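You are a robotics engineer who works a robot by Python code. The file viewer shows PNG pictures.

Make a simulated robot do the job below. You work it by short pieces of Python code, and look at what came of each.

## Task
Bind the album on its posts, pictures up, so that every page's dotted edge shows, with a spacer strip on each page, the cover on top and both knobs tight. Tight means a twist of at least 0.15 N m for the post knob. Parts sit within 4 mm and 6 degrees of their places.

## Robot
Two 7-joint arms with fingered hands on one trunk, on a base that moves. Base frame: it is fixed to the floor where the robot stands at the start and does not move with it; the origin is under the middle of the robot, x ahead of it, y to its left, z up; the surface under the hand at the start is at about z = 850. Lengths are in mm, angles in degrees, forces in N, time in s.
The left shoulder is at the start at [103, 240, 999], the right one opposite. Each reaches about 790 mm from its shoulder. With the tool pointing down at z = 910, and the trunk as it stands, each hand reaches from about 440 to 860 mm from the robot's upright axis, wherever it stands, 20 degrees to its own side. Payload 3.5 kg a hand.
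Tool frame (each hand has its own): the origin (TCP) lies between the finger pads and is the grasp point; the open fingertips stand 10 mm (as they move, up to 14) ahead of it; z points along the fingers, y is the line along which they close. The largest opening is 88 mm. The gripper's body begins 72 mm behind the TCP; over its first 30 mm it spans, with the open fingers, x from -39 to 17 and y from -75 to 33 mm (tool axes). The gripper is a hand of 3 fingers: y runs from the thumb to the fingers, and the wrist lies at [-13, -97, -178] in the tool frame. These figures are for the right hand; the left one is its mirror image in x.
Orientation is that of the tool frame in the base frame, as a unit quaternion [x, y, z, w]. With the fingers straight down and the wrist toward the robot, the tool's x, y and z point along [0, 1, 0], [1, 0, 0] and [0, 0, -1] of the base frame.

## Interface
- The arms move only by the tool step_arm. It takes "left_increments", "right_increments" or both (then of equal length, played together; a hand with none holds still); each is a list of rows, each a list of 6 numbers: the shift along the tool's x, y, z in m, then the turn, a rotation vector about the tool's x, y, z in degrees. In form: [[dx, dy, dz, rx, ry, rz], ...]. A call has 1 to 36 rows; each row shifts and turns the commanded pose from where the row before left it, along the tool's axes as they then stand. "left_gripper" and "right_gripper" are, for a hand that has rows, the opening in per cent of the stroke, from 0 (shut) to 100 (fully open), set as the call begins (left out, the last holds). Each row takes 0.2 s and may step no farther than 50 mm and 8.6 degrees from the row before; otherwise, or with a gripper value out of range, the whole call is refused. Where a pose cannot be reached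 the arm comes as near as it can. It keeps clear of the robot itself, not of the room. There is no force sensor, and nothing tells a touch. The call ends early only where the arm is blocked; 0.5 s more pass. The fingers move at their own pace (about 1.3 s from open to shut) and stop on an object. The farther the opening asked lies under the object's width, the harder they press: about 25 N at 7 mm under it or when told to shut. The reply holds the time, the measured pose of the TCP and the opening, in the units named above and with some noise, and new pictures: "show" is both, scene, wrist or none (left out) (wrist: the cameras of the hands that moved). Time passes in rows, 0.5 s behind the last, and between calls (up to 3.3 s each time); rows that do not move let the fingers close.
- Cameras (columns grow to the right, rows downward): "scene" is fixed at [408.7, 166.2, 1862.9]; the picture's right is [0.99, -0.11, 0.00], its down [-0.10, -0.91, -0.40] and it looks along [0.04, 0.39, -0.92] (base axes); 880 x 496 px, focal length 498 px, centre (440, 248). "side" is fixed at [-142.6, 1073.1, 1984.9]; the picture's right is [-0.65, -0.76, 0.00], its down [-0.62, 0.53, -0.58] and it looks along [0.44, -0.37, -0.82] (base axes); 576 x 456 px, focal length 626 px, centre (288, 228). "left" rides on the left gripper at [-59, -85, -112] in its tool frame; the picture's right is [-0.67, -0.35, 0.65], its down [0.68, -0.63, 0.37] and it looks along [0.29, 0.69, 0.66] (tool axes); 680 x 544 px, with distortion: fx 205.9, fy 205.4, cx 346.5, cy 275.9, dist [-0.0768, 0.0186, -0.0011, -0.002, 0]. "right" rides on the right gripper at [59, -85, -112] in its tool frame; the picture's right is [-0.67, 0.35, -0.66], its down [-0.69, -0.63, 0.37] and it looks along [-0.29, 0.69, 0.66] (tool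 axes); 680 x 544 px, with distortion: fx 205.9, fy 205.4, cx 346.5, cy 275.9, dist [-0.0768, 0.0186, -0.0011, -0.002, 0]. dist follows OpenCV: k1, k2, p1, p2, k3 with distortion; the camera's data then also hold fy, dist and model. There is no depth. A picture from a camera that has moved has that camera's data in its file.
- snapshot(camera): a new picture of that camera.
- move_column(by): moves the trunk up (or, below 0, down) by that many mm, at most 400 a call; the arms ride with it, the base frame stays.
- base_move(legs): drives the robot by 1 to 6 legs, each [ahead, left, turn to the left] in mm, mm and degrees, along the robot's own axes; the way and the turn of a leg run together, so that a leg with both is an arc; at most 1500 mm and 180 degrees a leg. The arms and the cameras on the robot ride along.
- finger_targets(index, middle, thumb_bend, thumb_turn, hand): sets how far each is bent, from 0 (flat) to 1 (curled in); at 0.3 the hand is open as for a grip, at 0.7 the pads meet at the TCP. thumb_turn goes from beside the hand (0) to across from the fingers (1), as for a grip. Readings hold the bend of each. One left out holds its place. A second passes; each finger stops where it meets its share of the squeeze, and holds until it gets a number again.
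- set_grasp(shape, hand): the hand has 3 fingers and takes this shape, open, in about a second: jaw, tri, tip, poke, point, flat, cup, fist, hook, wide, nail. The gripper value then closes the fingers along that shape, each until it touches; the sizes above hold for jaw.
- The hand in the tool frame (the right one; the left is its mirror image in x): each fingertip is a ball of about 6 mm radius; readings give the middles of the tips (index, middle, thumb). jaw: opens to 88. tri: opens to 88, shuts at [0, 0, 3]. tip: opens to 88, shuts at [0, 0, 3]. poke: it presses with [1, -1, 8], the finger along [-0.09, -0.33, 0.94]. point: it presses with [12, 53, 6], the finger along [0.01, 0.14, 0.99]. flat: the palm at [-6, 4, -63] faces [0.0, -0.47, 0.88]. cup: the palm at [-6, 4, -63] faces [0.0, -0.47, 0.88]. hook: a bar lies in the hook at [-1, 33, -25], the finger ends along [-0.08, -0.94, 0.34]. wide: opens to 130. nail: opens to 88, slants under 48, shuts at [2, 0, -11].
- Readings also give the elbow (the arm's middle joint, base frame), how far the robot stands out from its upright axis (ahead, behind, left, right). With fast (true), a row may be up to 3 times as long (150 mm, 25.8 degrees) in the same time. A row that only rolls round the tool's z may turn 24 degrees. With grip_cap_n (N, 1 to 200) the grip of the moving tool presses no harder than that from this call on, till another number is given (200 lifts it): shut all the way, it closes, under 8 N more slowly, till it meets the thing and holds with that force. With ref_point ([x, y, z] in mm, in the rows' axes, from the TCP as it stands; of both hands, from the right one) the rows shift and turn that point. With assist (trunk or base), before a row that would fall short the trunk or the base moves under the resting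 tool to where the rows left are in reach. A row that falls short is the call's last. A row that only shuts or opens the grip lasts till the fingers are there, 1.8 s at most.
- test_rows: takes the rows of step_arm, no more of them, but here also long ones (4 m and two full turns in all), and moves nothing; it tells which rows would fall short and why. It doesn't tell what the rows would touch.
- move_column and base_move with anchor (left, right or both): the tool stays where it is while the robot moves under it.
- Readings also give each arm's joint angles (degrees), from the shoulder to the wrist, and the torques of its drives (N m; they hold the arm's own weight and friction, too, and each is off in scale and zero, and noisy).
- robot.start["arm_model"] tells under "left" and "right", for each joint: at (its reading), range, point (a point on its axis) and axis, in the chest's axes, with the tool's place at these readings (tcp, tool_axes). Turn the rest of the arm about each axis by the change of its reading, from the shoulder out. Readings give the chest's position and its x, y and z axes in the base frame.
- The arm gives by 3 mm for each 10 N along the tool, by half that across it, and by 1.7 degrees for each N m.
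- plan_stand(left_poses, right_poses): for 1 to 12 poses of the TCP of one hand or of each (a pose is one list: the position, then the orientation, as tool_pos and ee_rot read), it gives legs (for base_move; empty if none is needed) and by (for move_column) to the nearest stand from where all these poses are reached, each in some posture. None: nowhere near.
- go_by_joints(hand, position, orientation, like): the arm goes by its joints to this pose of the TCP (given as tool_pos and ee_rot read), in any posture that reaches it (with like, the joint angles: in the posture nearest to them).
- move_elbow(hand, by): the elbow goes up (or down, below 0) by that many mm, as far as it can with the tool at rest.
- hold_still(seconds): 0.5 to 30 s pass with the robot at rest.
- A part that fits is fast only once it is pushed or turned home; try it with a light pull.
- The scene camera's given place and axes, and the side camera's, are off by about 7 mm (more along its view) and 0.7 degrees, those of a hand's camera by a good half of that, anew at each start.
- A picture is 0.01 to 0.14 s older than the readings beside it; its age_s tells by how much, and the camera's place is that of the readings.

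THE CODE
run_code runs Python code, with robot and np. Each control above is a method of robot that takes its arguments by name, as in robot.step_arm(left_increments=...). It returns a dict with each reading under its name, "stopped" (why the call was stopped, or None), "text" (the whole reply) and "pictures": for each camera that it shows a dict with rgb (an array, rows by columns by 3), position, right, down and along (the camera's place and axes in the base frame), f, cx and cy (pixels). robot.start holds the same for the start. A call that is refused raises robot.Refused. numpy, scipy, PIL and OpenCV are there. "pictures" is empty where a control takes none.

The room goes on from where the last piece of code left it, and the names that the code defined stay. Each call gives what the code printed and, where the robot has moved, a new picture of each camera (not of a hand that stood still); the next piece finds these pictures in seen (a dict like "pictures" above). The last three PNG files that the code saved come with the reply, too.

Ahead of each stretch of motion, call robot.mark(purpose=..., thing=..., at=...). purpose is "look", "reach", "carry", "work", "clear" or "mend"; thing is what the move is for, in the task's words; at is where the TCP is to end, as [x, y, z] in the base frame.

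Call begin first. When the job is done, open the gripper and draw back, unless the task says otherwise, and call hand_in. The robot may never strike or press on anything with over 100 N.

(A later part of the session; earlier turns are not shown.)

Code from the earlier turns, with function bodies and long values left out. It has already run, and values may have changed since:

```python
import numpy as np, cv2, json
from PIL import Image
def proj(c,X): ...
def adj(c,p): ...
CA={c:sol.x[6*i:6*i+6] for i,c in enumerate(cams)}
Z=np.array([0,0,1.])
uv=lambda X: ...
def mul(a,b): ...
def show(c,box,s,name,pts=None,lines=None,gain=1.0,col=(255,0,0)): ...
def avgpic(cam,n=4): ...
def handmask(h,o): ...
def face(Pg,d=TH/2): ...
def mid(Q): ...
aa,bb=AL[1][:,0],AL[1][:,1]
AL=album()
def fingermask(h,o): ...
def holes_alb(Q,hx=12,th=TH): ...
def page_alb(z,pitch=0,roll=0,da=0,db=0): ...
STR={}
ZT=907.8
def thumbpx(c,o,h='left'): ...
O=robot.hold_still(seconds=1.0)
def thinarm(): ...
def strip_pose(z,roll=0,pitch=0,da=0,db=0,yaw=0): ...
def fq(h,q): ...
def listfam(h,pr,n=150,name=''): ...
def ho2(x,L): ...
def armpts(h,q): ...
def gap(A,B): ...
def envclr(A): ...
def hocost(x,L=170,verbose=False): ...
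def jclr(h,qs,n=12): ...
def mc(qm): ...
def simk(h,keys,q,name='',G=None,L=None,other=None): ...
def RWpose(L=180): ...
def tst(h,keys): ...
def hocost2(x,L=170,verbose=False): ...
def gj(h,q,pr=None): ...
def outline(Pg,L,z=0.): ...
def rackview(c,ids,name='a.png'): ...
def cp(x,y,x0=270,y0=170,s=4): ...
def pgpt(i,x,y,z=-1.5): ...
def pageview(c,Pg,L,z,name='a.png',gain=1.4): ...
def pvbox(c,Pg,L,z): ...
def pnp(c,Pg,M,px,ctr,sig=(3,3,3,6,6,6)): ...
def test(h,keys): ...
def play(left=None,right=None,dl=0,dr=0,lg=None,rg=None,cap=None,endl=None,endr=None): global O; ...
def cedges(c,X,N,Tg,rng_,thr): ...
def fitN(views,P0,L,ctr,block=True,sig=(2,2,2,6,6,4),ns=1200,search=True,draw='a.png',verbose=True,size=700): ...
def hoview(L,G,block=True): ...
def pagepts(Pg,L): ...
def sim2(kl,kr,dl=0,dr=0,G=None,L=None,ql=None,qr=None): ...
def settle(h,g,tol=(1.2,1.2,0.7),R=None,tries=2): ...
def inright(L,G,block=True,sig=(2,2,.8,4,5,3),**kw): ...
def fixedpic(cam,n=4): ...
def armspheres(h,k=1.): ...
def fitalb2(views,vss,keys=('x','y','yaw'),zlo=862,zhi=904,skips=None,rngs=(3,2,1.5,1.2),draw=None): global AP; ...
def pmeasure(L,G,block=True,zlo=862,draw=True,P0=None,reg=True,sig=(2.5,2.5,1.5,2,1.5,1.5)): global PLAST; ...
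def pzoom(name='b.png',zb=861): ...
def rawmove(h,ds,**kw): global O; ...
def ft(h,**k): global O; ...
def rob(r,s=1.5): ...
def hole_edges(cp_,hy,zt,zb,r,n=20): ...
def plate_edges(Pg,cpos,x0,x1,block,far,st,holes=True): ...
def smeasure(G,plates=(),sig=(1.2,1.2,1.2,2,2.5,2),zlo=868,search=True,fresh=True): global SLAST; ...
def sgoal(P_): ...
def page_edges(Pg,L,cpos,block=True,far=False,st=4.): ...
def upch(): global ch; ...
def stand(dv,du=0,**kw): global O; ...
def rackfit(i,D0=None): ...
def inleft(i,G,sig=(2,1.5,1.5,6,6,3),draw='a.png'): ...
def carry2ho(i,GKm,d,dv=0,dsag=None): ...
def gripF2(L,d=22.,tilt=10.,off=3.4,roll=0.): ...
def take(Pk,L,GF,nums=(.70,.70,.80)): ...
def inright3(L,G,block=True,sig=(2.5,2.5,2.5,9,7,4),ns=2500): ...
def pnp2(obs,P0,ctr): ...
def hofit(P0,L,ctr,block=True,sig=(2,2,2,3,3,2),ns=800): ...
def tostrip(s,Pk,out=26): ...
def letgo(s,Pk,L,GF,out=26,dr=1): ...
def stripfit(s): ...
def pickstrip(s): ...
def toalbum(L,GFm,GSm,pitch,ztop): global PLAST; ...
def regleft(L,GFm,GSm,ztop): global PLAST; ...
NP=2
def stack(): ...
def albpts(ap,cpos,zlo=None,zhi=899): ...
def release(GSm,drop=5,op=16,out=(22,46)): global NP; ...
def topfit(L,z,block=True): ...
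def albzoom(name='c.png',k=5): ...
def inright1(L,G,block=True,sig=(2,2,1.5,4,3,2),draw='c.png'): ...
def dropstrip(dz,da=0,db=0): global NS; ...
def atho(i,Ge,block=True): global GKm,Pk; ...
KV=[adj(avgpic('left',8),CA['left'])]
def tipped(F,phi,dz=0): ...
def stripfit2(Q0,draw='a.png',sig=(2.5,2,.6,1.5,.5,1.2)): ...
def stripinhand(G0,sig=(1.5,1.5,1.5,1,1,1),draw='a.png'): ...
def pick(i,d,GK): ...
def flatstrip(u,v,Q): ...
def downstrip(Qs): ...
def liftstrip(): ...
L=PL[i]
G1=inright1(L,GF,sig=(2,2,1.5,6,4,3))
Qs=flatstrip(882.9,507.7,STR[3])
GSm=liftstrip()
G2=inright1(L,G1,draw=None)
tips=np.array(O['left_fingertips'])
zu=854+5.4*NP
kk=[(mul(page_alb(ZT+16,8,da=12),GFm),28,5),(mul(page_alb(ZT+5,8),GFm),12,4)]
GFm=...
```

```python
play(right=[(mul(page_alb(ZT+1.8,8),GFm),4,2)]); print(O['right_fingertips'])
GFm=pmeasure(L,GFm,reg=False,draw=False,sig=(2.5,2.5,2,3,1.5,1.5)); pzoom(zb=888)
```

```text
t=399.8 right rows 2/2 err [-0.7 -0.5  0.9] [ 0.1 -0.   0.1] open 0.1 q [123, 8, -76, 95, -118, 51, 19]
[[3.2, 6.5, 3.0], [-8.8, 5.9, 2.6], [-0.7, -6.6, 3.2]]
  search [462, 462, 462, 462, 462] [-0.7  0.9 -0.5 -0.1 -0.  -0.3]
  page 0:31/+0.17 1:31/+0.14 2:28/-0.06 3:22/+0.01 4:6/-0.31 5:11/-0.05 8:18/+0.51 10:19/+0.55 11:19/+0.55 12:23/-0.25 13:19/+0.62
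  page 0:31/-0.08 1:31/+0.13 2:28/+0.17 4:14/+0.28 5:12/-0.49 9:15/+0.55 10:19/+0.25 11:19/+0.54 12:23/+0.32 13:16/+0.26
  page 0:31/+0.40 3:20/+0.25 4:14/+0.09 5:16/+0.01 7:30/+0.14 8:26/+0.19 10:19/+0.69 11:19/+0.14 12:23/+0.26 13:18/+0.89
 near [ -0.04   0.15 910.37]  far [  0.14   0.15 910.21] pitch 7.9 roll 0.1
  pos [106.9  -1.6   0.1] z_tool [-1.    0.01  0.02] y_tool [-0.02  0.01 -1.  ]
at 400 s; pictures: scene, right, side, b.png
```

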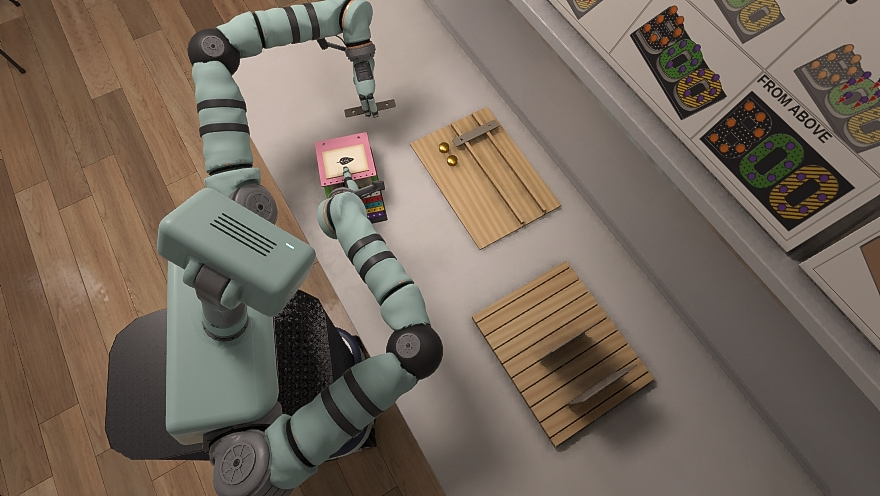

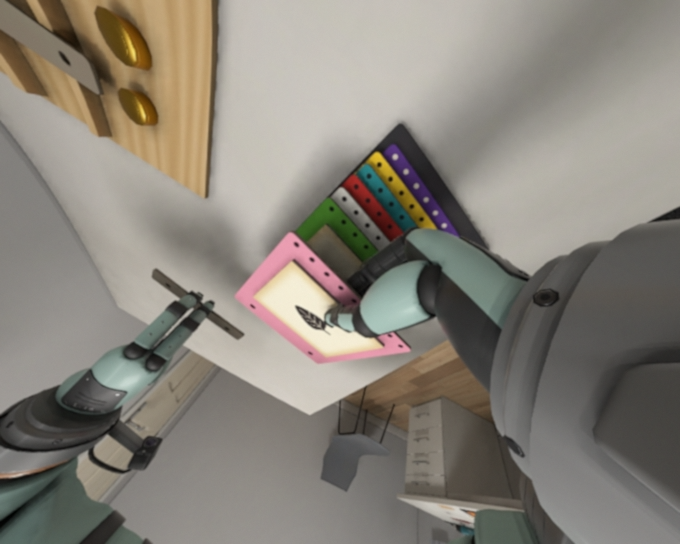

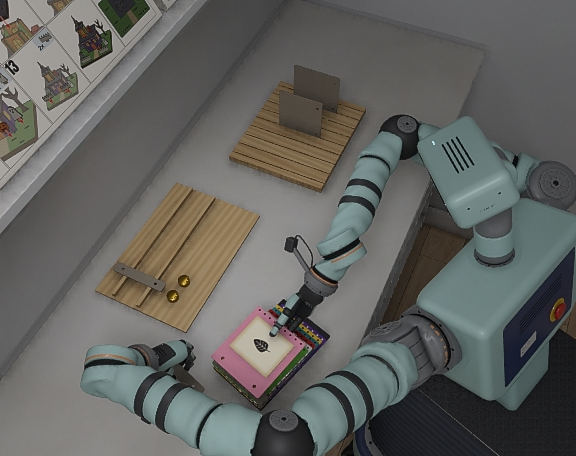

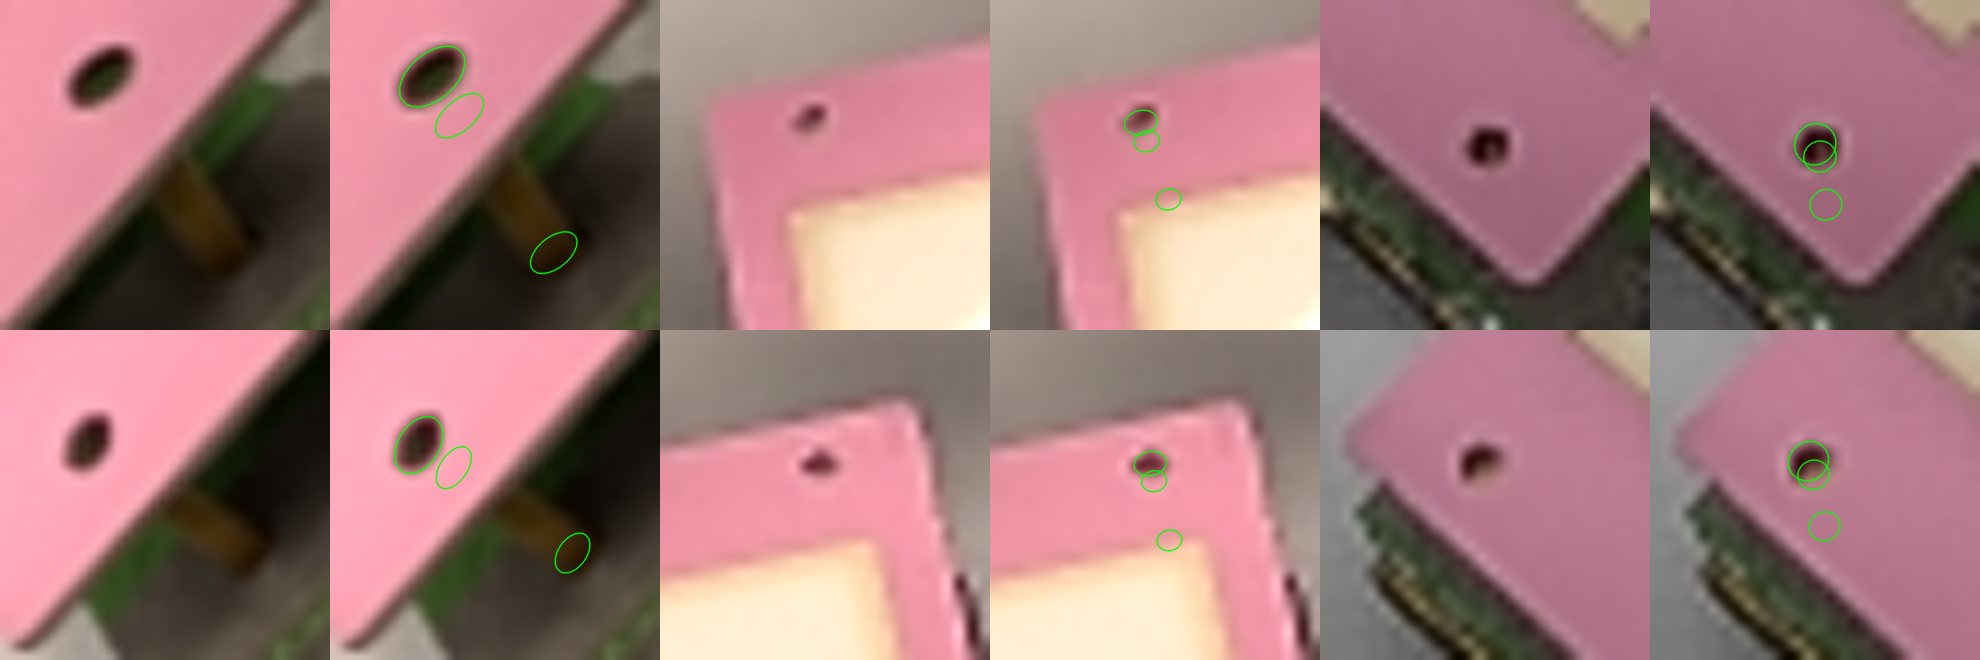

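```python
rawmove('right',[-1.5*Z,-2*Z,-3*Z,-3*Z]); print(O['right_fingertips'])
GFm=pmeasure(L,GFm,reg=False,draw=False,sig=(2.5,2.5,2,3,1.5,1.5)); pzoom(zb=888)
```

```text
t=400.9 None moved [ 0.8  0.2 -6.8]
[[3.2, 6.5, 3.0], [-8.8, 4.2, 2.9], [-0.7, -6.6, 3.2]]
  search [443, 443, 443, 442, 442] [-0.4 -0.7 -1.6 -1.5 -0.4  0.3]
  page 0:31/+0.05 1:30/+0.19 2:28/+0.10 3:21/+0.02 4:11/-0.21 5:13/+0.12 8:16/+0.63 10:19/+0.40 11:19/+0.59 12:23/-0.11 13:17/+0.61
  page 0:31/+0.01 1:31/+0.01 2:28/+0.08 4:14/+0.28 5:10/-0.09 9:14/+0.61 10:19/+0.36 11:19/+0.39 12:23/+0.29 13:16/+0.33
  page 0:31/+0.34 3:22/+0.25 4:16/+0.13 5:16/+0.09 7:30/+0.13 8:25/+0.21 10:19/+0.76 11:19/+0.08 12:23/+0.31 13:16/+0.83
 near [  0.26   0.26 903.72]  far [  0.83   0.23 901.4 ] pitch 8.0 roll 1.7
  pos [107.3  -1.4   0.8] z_tool [-1.    0.02  0.02] y_tool [-0.02  0.04 -1.  ]
at 401 s; pictures: scene, right, side, b.png
```

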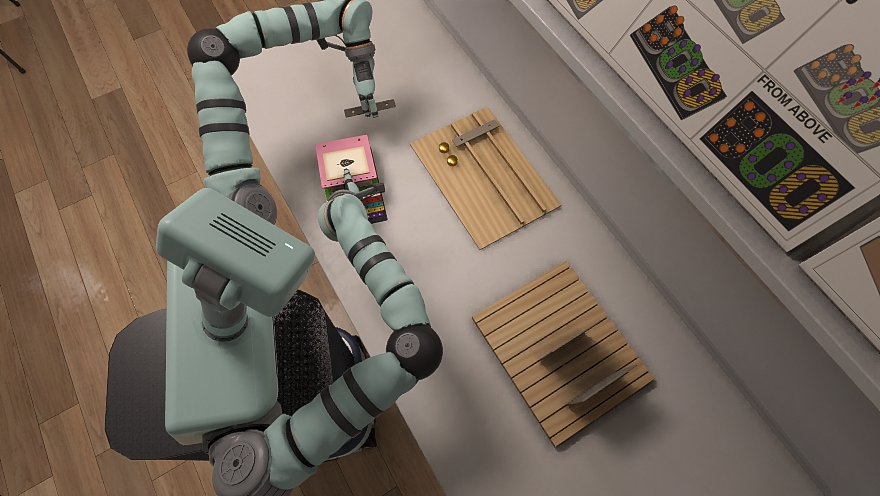

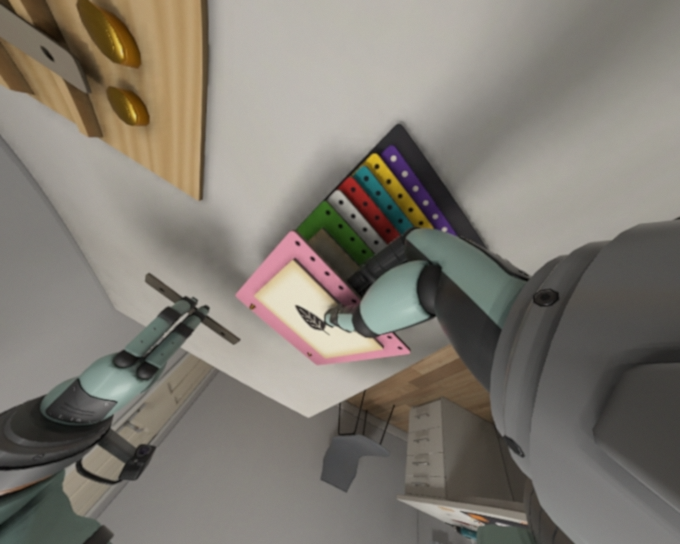

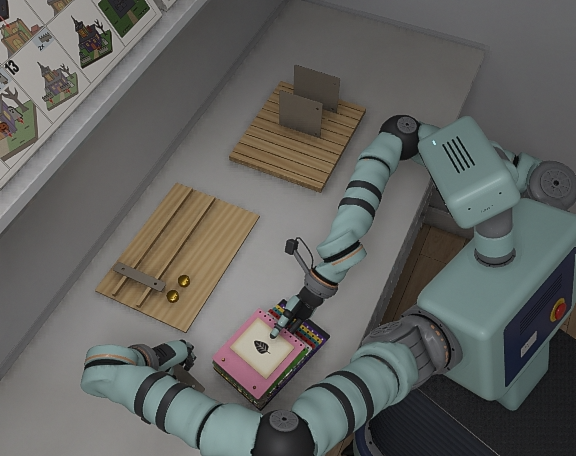

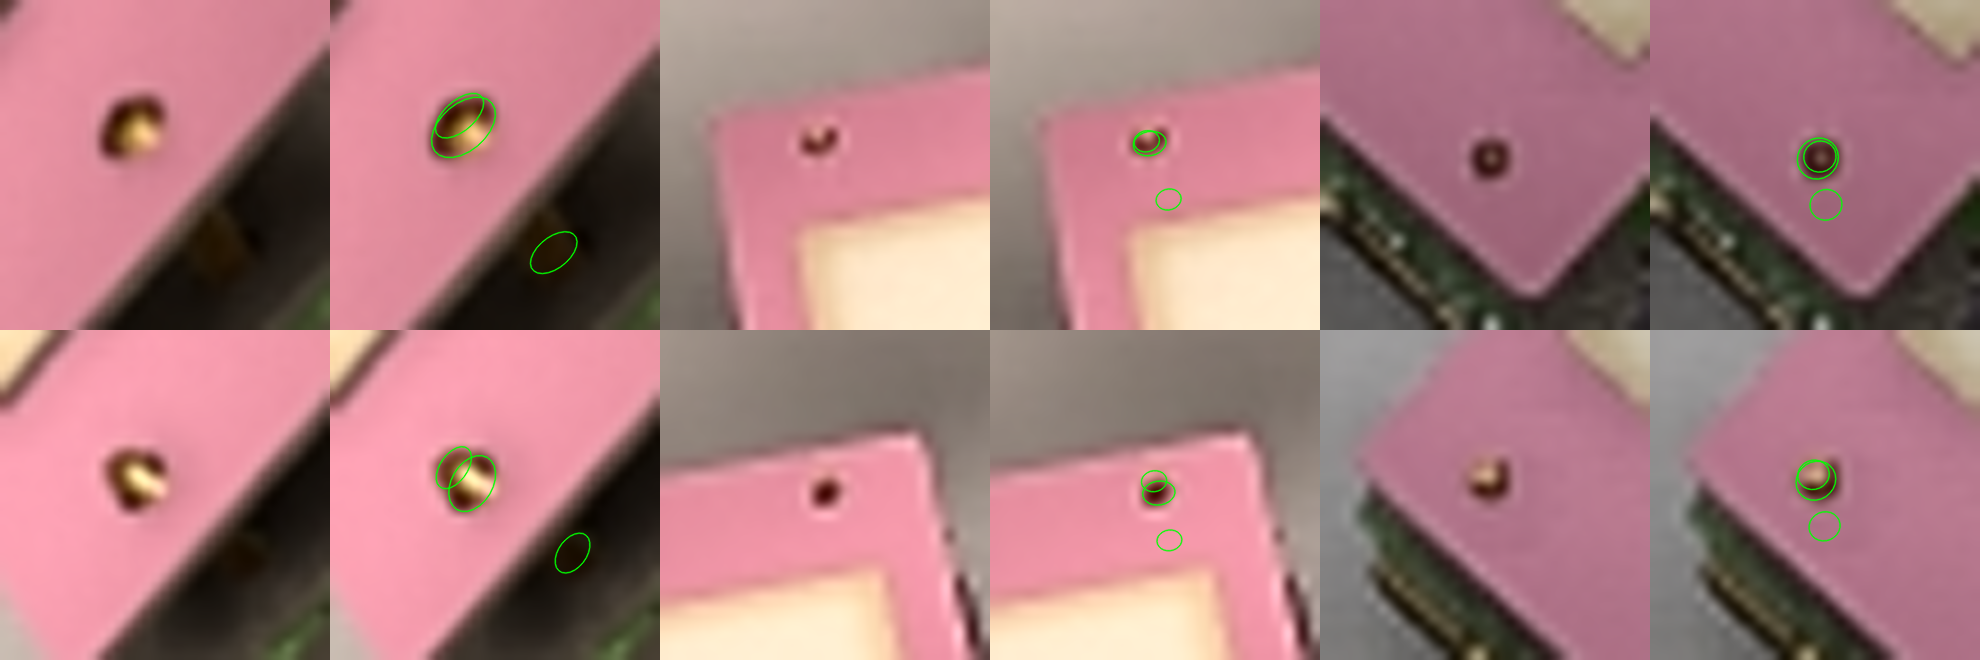

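```python
zu=854+5.4*NP
kk=[(mul(page_alb(896,10.5),GFm),5,2),(mul(page_alb(zu+3.5,13.5),GFm),5,2)]; print(uv(kk[-1][0][0]))
if test('right',kk):
    play(right=kk); print(O['right_fingertips'])
    GFm=pmeasure(L,GFm,reg=False,draw=True,sig=(2,2,2.5,3,2,1.5))
```

```text
[564.14 573.9  914.42]
right every row is in reach
t=402.1 right rows 5/5 err [-0.3  0.9 -0.5] [-0.2 -0.   0.1] open 0.1 q [125, 5, -76, 91, -114, 56, 12]
[[2.6, 4.4, 3.4], [-8.7, 4.0, 1.9], [-1.1, -5.1, 2.2]]
  search [446, 446, 446, 446, 445] [ 1.5  0.1  2.3 -2.4  1.3 -0. ]
  page 0:31/+0.00 1:31/-0.05 2:28/+0.01 3:22/-0.15 4:10/-0.32 5:11/-0.17 8:15/-0.34 10:19/+0.43 11:19/+0.36 12:23/-0.02 13:18/+0.56
  page 0:26/-0.03 1:31/+0.07 2:28/+0.01 4:7/-0.05 5:12/-0.09 10:17/+0.38 11:19/+0.38 12:23/+0.24 13:13/+0.33
  page 0:31/+0.26 3:22/+0.16 4:16/+0.07 5:16/+0.06 7:28/+0.21 8:23/+0.10 10:19/+0.65 11:19/+0.14 12:23/+0.25 13:17/+0.83
 near [ -0.06  -0.68 893.1 ]  far [  0.43  -0.77 889.26] pitch 12.4 roll 2.7
  pos [106.   -1.8   0.9] z_tool [-1.    0.02 -0.  ] y_tool [ 0.01  0.09 -1.  ]
at 402 s; pictures: scene, right, side, a.png
```

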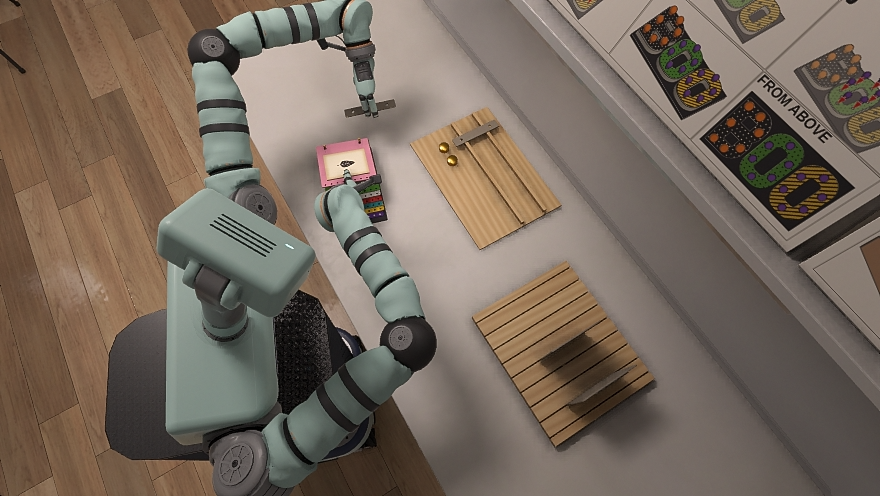

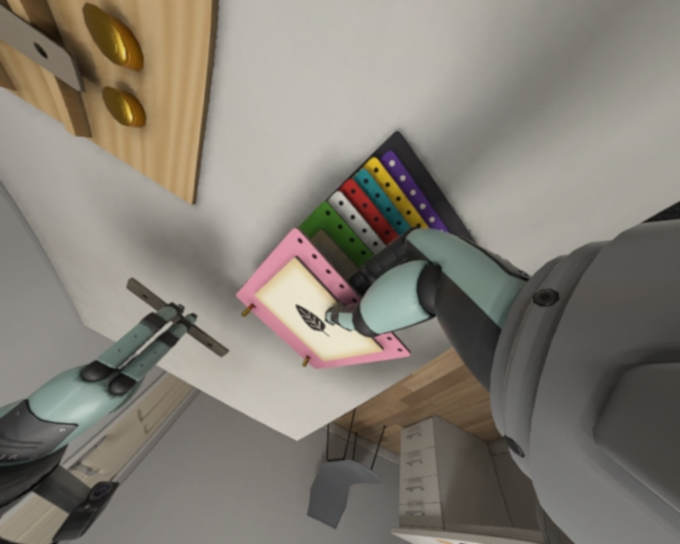

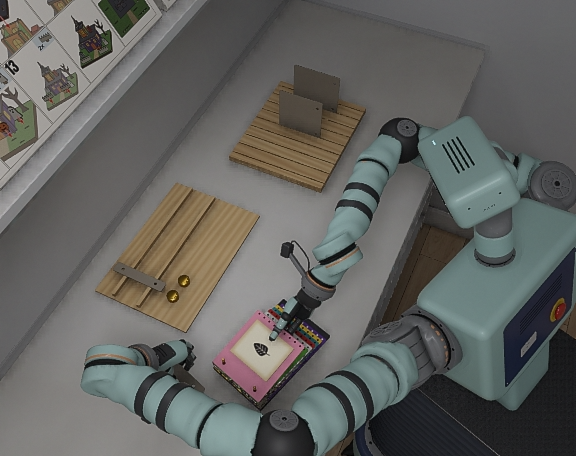

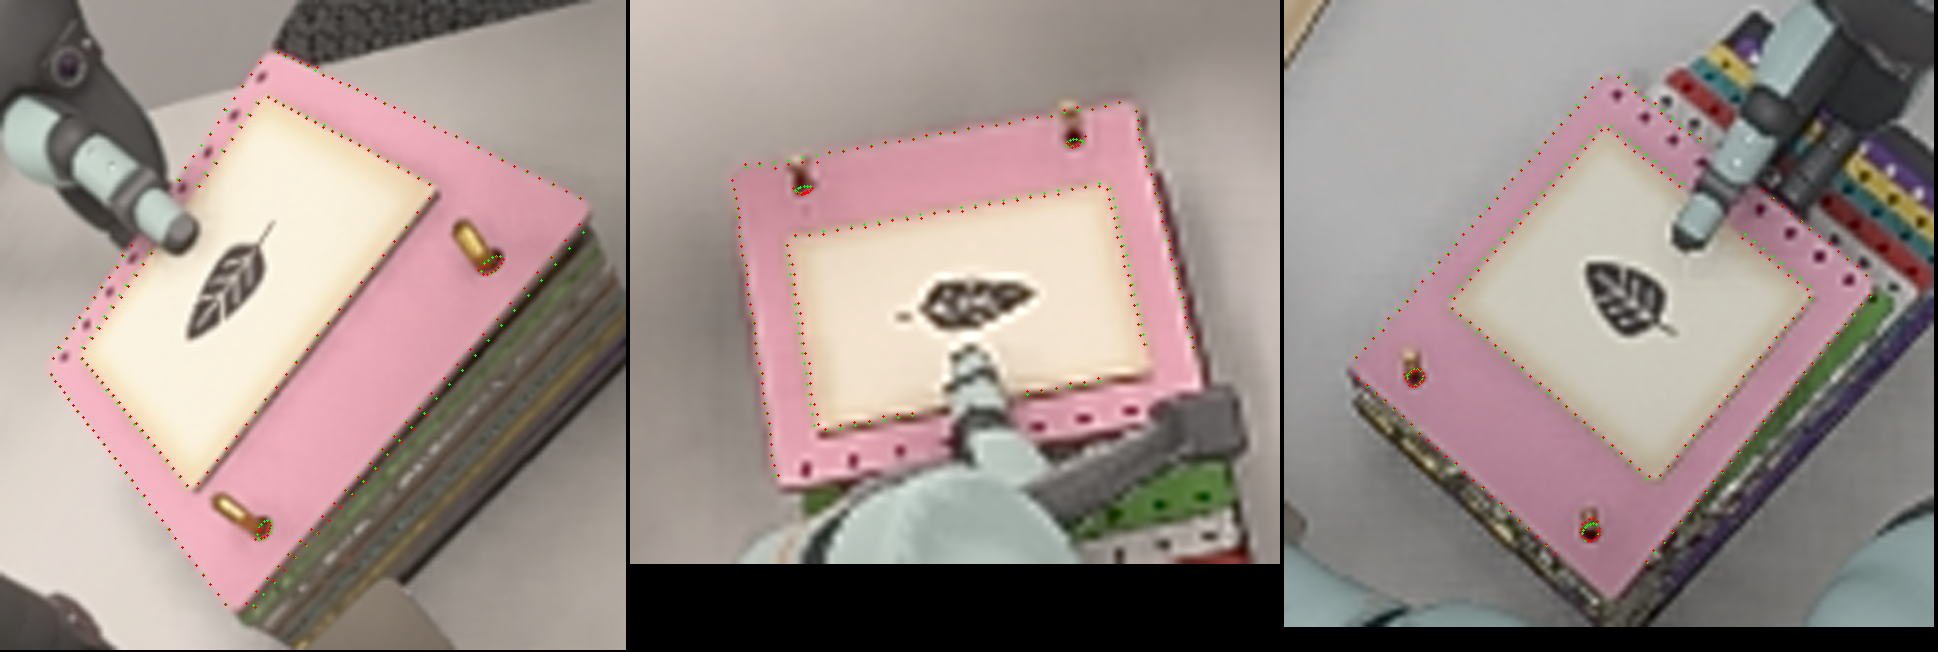

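```python
release(GSm,drop=4,op=17,out=(24,48)); upch()
GSm=smeasure(GSm,zlo=893); topfit(L,854+5.4*(NP-1))
```

```text
right every row is in reach
t=403.6 None [564.79 574.21 918.4 ] open 13.8 [[5.3, 13.6, 4.4], [-8.9, 8.9, 1.4], [-0.7, -13.8, 1.6]] [0.63, 0.7, 0.63, 1.0]
t=407.1 left rows 6/15 err [ 1.8 -0.1 -0.9] [ 0.2 -0.1  0. ] open 17.0 q [63, 141, -65, 115, -42, 88, 46]
t=407.1 right rows 15/15 err [-1.1  0.4 -6.8] [ 0.1  0.  -0.4] open 15.6 q [87, 80, -44, 125, -61, 60, -87]
  alb 1:64/+0.01 3:17/+0.04 cam [-1.   -0.45 -0.02  0.04 -0.06  0.02]
  alb 1:5/-0.39 2:64/+0.01 3:1/-0.23 cam [-0. -0.  0.  0. -0. -0.]
  alb 1:44/-0.04 2:4/-0.24 3:1/-0.16 cam [-0.  0.  0. -0. -0.  0.]
  album shift [0.97 0.34] yaw -0.03
  search [164, 163, 162, 162, 161] [ 0.  -0.  -1.1 -0.6  2.  -0.9]
  page 1:9/-0.37 2:18/+0.05 3:30/+0.10 5:13/+0.06 7:8/+0.11 8:18/+0.12
  page 0:9/-0.03 1:9/+0.37 2:30/+0.29 4:14/-0.15 5:16/+0.09 9:32/+0.32
 near [ -0.8    1.66 912.34]  far [  1.61   1.61 910.76] pitch 0.2 roll 1.1
  pos [11.7 -2.3  1.7] z_tool [ 0.02  0.06 -1.  ] y_tool [1.   0.04 0.02]
 top page [[-0.0, -0.4, 881.4], [0.1, -0.4, 881.6]] 1.2 -0.1
at 407 s; pictures: scene, right, left, side, a.png, b.png, c.png
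```

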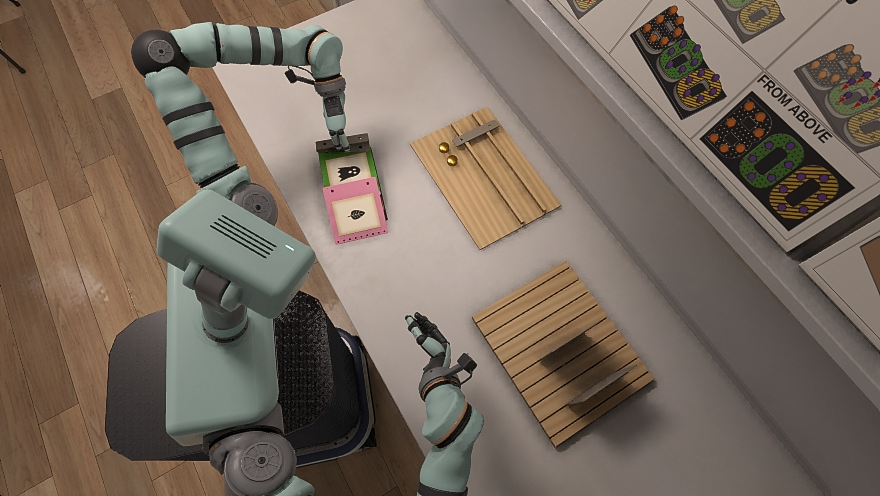

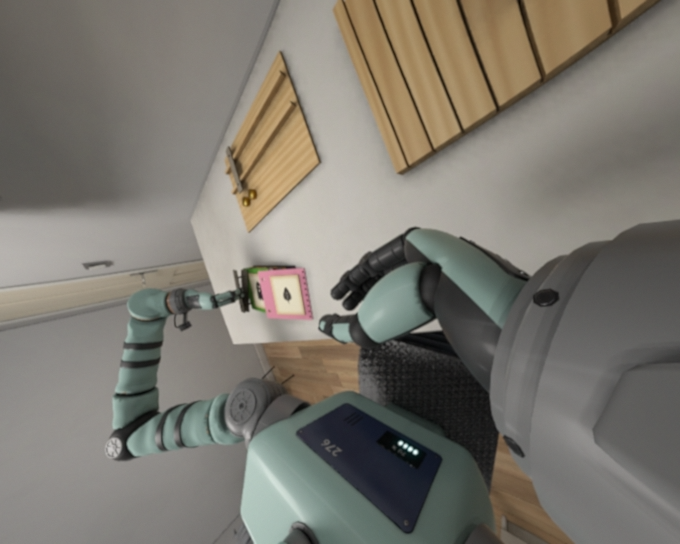

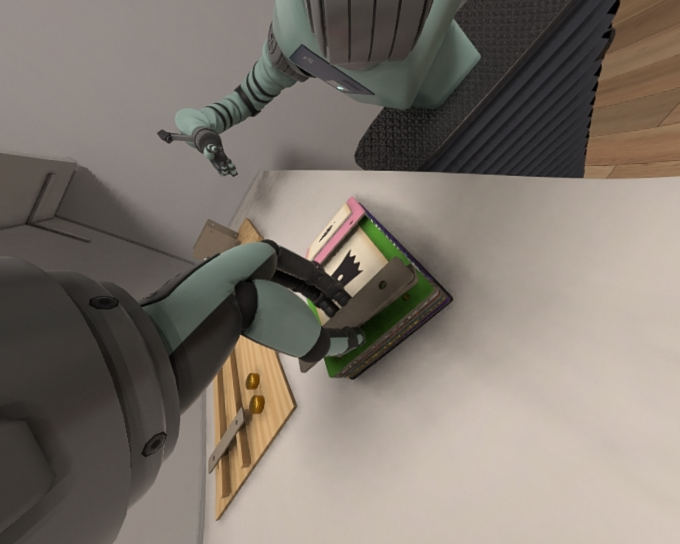

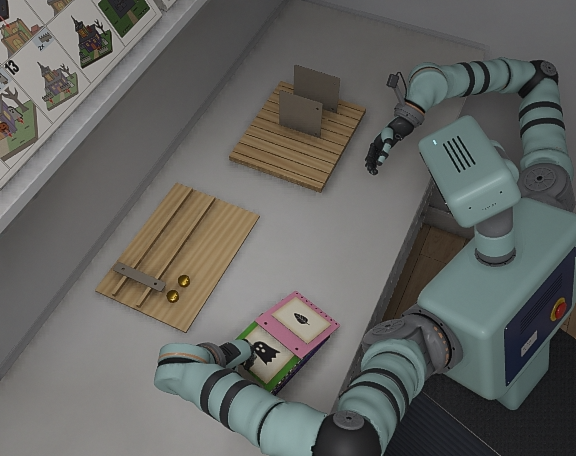

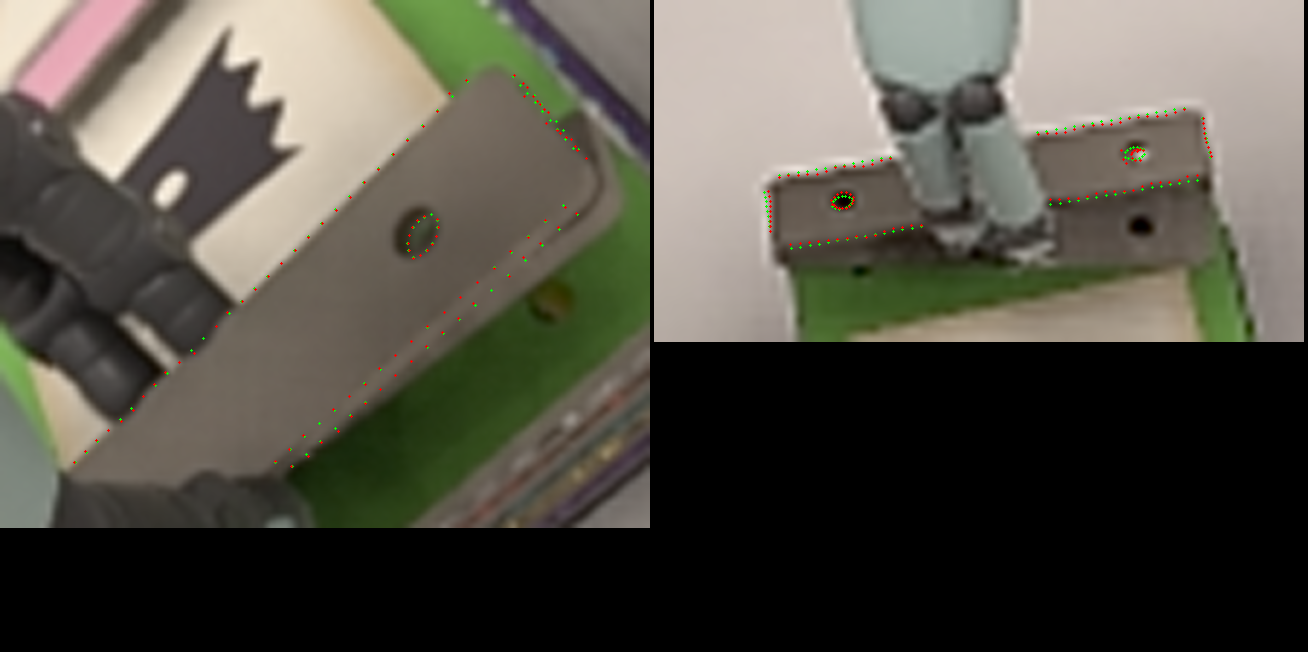

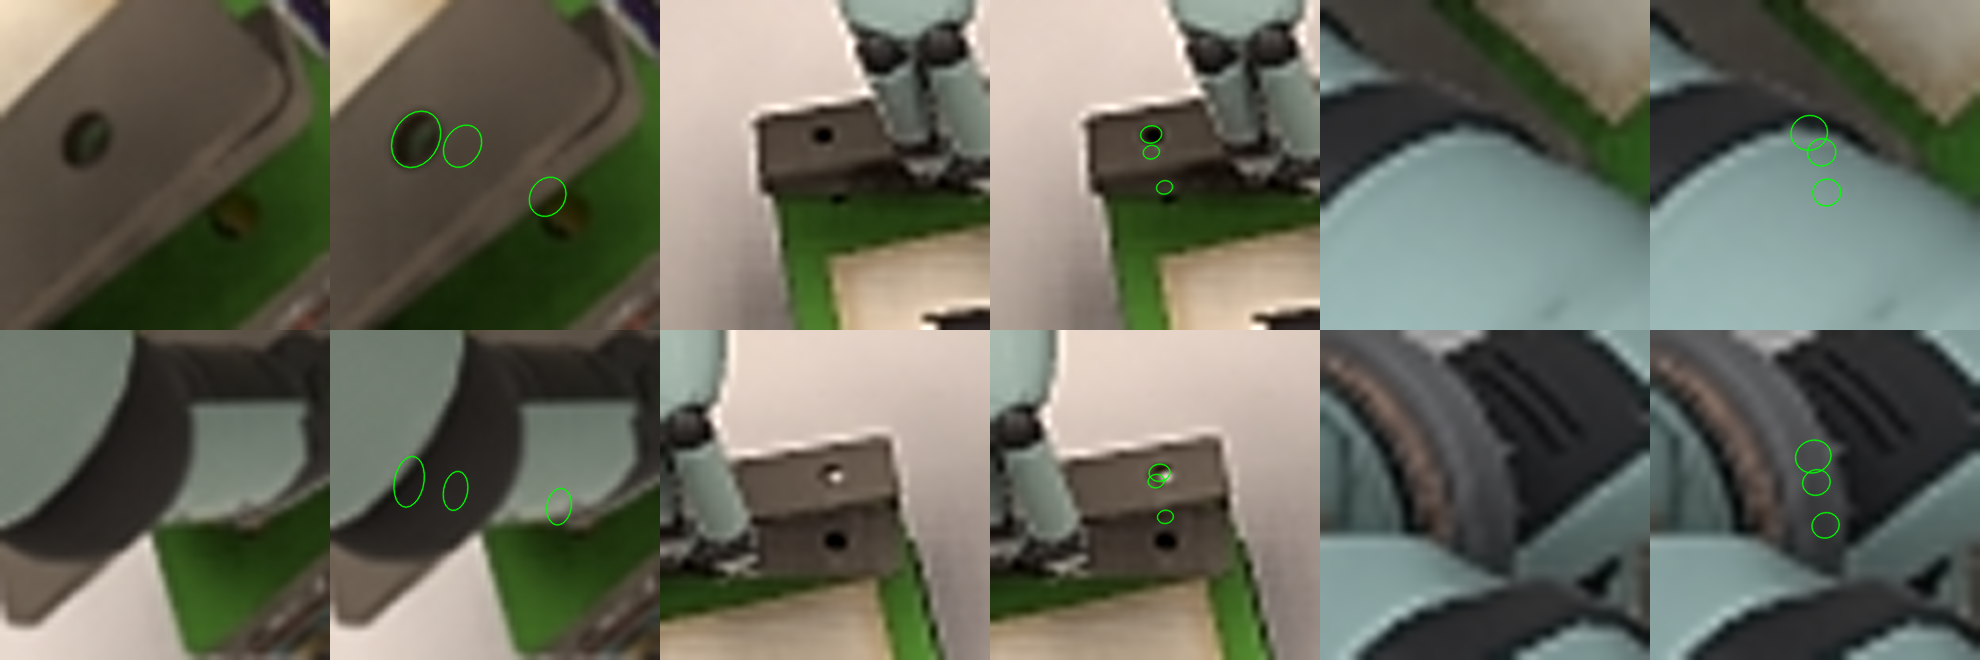

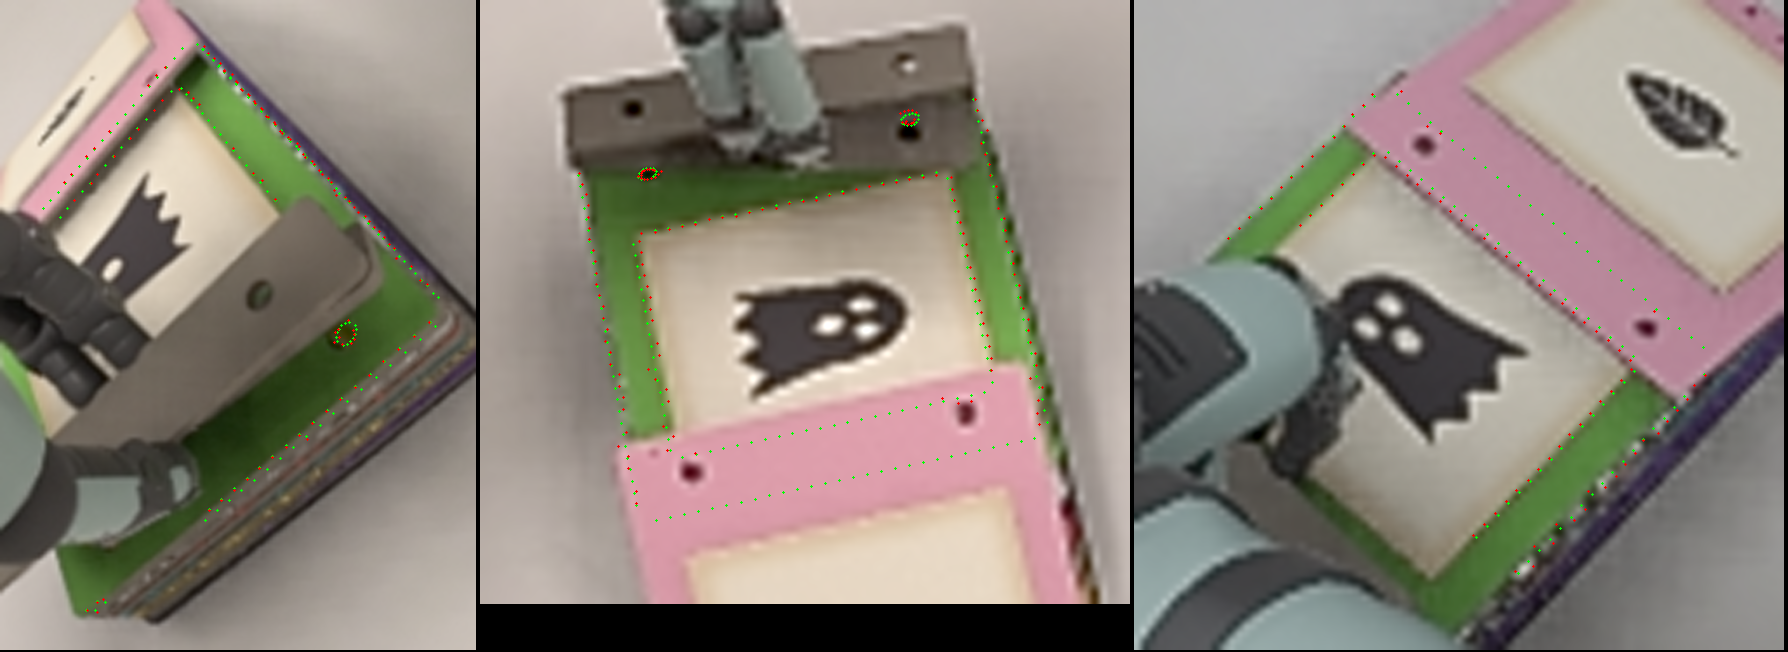

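```python
NP-=1
ims=[]
for cam in('scene','side'):
    c=fixedpic(cam); ctr=proj(c,np.array([AL[0]+100*aa+870*Z]))[0]; x0,y0=np.round(ctr).astype(int)-75
    ims.append(show(c,(x0,y0,x0+150,y0+150),6,None,gain=1.25))
Image.fromarray(np.concatenate(ims,1)).save('a.png')
cL=adj(avgpic('left',6),CA['left']); cR=adj(avgpic('right',6),CA['right'])
Image.fromarray(np.concatenate([show(cL,(280,185,470,395),4.5,None,gain=1.5),show(cR,(220,245,330,350),9,None,gain=1.3)[:945]],1)).save('b.png')
print(O['left_fingertips'],O['left_opening'])
```

```text
[[-4.6, 13.8, 3.3], [10.2, 15.2, 2.3], [0.0, -16.7, 2.9]] 17.0
at 407 s; pictures: a.png, b.png
```

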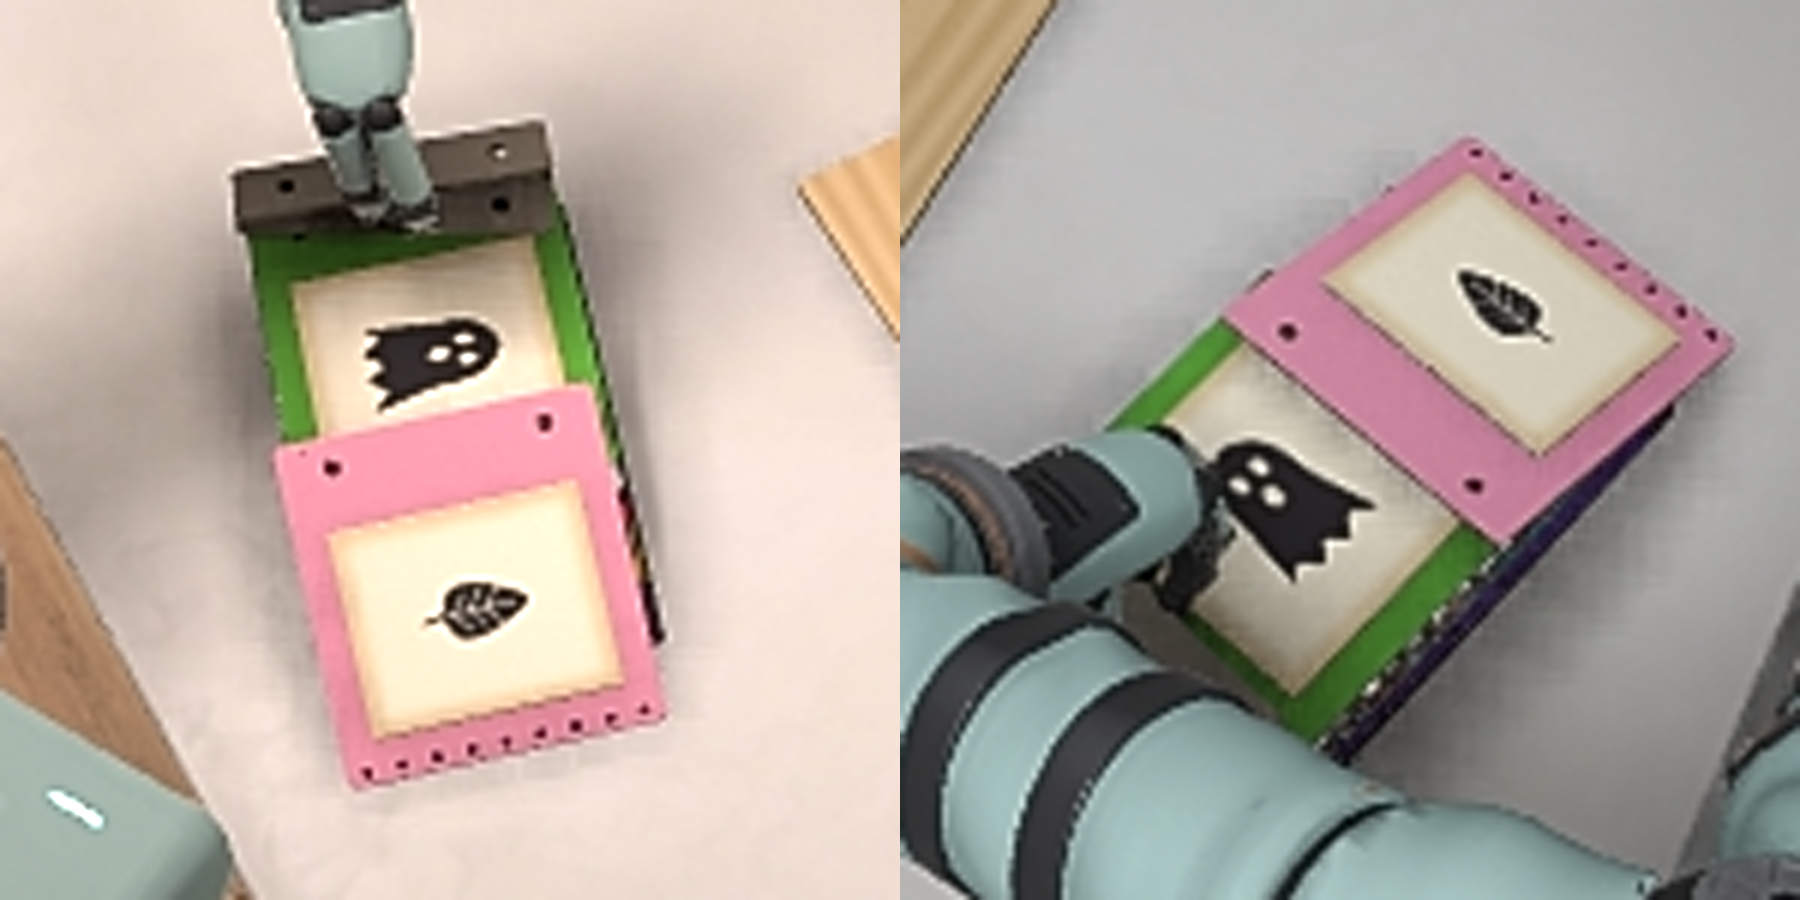

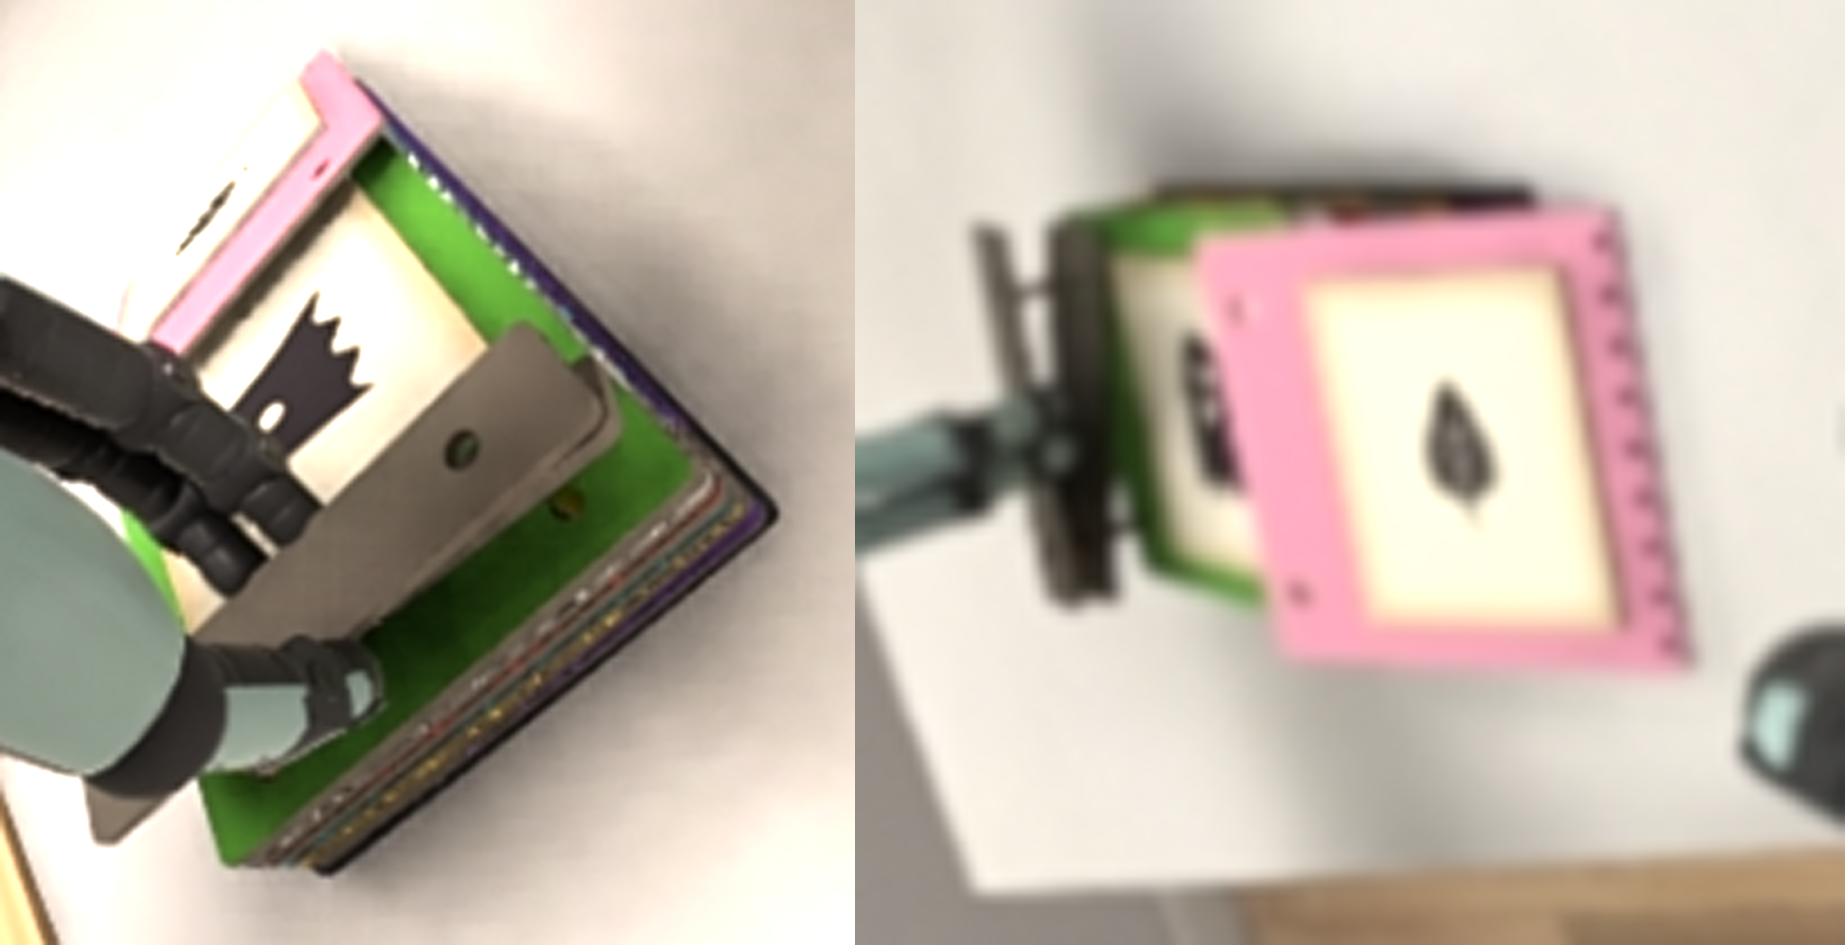

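```python
cs_=[v[0] for v in SLAST['views']]; Q7=SLAST['Q']; sF=armspheres('left')+armspheres('right')
cLr=dict(cs_[0],rgb=cL['rgb'])
# pink page
P0=page_alb(893,-20,da=105,db=-4)
Pp=fitN([(fixedpic('scene'),sF,1.),(fixedpic('side'),sF,1.),(cR,handmask('right',O),.7),(cLr,handmask('left',O)+fingermask('left',O),.7)],P0,130,(65,0,0),True,sig=(5,4,3,2,3,2),ns=4000,size=480,draw='a.png')
def inalb(p): return ((np.array(p)-AL[0])@AL[1]).round(1).tolist()
print([inalb(Pp[0]+Pp[1]@np.array([x,y,-1.5])) for x,y in((0,-60),(0,60),(130,-60),(130,60))],holes_alb(face(Pp)))
# strip 6
plS=[(Q7,-1,25,61)]
best=[]
for rl,z in((14,897),(17,896),(11,898)):
    Q0=mid(strip_pose(z,roll=rl,db=1.5))
    Q6=face(fitN([(cLr,thumbpx(None,O),1.,plS),(fixedpic('scene'),thinarm(),1.,plS),(cR,handmask('right',O),.4,plS)],Q0,'strip',(12,0,0),False,sig=(1.5,1.5,2,3,6,2),ns=3000,draw='b.png'))
    print(holes_alb(Q6)); best.append(Q6)
```

```text
search [546, 545, 545, 543, 541] [ 4.9  2.  -1.4 -1.5 -0.   0.6]
  page 0:31/+0.09 1:31/-0.14 2:28/+0.03 4:16/-0.03 5:14/-0.16 9:28/-0.14 10:19/+0.55 11:19/+0.09 12:23/-0.25 13:23/+0.09
  page 0:31/+0.16 3:25/-0.11 4:12/+0.42 5:12/+0.25 7:31/+0.03 8:28/+0.46 10:19/+0.56 11:19/+0.04 12:23/-0.49 13:23/+0.83
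  page 0:29/-0.48 1:31/+0.48 2:24/-0.15 3:28/-0.45 4:9/-0.08 5:10/-0.22 6:30/-0.31 9:28/+0.30 10:17/+0.53 11:16/+0.72 12:23/-0.12 13:23/-0.64
  page 0:1/+0.81 1:31/-0.28 2:18/-0.09 3:1/+0.35 7:31/+0.11 8:12/+0.67 10:6/-0.23 11:19/+0.42 12:18/+0.43 13:23/-0.42
[[98.7, -62.6, 894.4], [98.1, 57.4, 893.8], [220.6, -62.2, 849.1], [220.0, 57.8, 848.6]] (array([[109.84,  -2.52, 890.11],
       [109.45,  -2.52, 889.75]]), np.float64(-20.376580830376344), np.float64(0.2609528231335347))
  search [108, 108, 107, 107, 107] [  1.4  -1.5   6.7   1.  -21.5   1. ]
  page 0:1/+0.02 1:2/+0.21 2:2/+0.03 3:12/-0.08 5:1/+0.10 7:1/+0.96 8:1/+1.33
  page 0:1/+0.49 5:4/-0.50 7:8/-0.38 9:26/-0.06
  page 0:9/+0.74 1:5/-0.78 2:21/-0.13 3:32/+0.23 9:24/+0.25
(array([[  2.72,   2.56, 912.15],
       [ -0.2 ,   0.54, 894.53]]), np.float64(22.013839834355082), np.float64(12.726747630062743))
  search [127, 126, 120, 120, 119] [ 1.8 -0.1 -5.5 -1.  14.9  0.6]
  page 0:3/+0.12 2:4/+0.25 8:6/-0.04
  page 0:8/-0.36 4:16/+0.10 9:45/-0.02
  page 0:5/-0.39 1:2/+0.88 2:23/-0.36 3:28/-0.11 4:9/+0.22 5:11/-0.62 9:27/+0.25
(array([[  1.21,   2.41, 902.1 ],
       [  2.02,  -1.21, 878.35]]), np.float64(-11.01502975215315), np.float64(17.27416981344705))
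  search [112, 111, 111, 111, 110] [  1.4  -1.2   5.6  -1.5 -21.1   2.1]
  page 0:1/-0.10 1:1/+0.34 2:2/-0.06 3:13/-0.15 5:2/-0.17 7:4/-0.14 8:1/+1.03
  page 5:4/-0.58 7:7/-0.30 9:29/-0.06
  page 0:5/-0.67 1:9/-0.26 2:21/-0.07 3:26/+0.56 9:33/-0.23
(array([[  2.66,   1.82, 911.64],
       [ -0.19,   0.04, 895.11]]), np.float64(24.678003382456478), np.float64(11.929274903397555))
at 407 s; pictures: a.png, b.png
```

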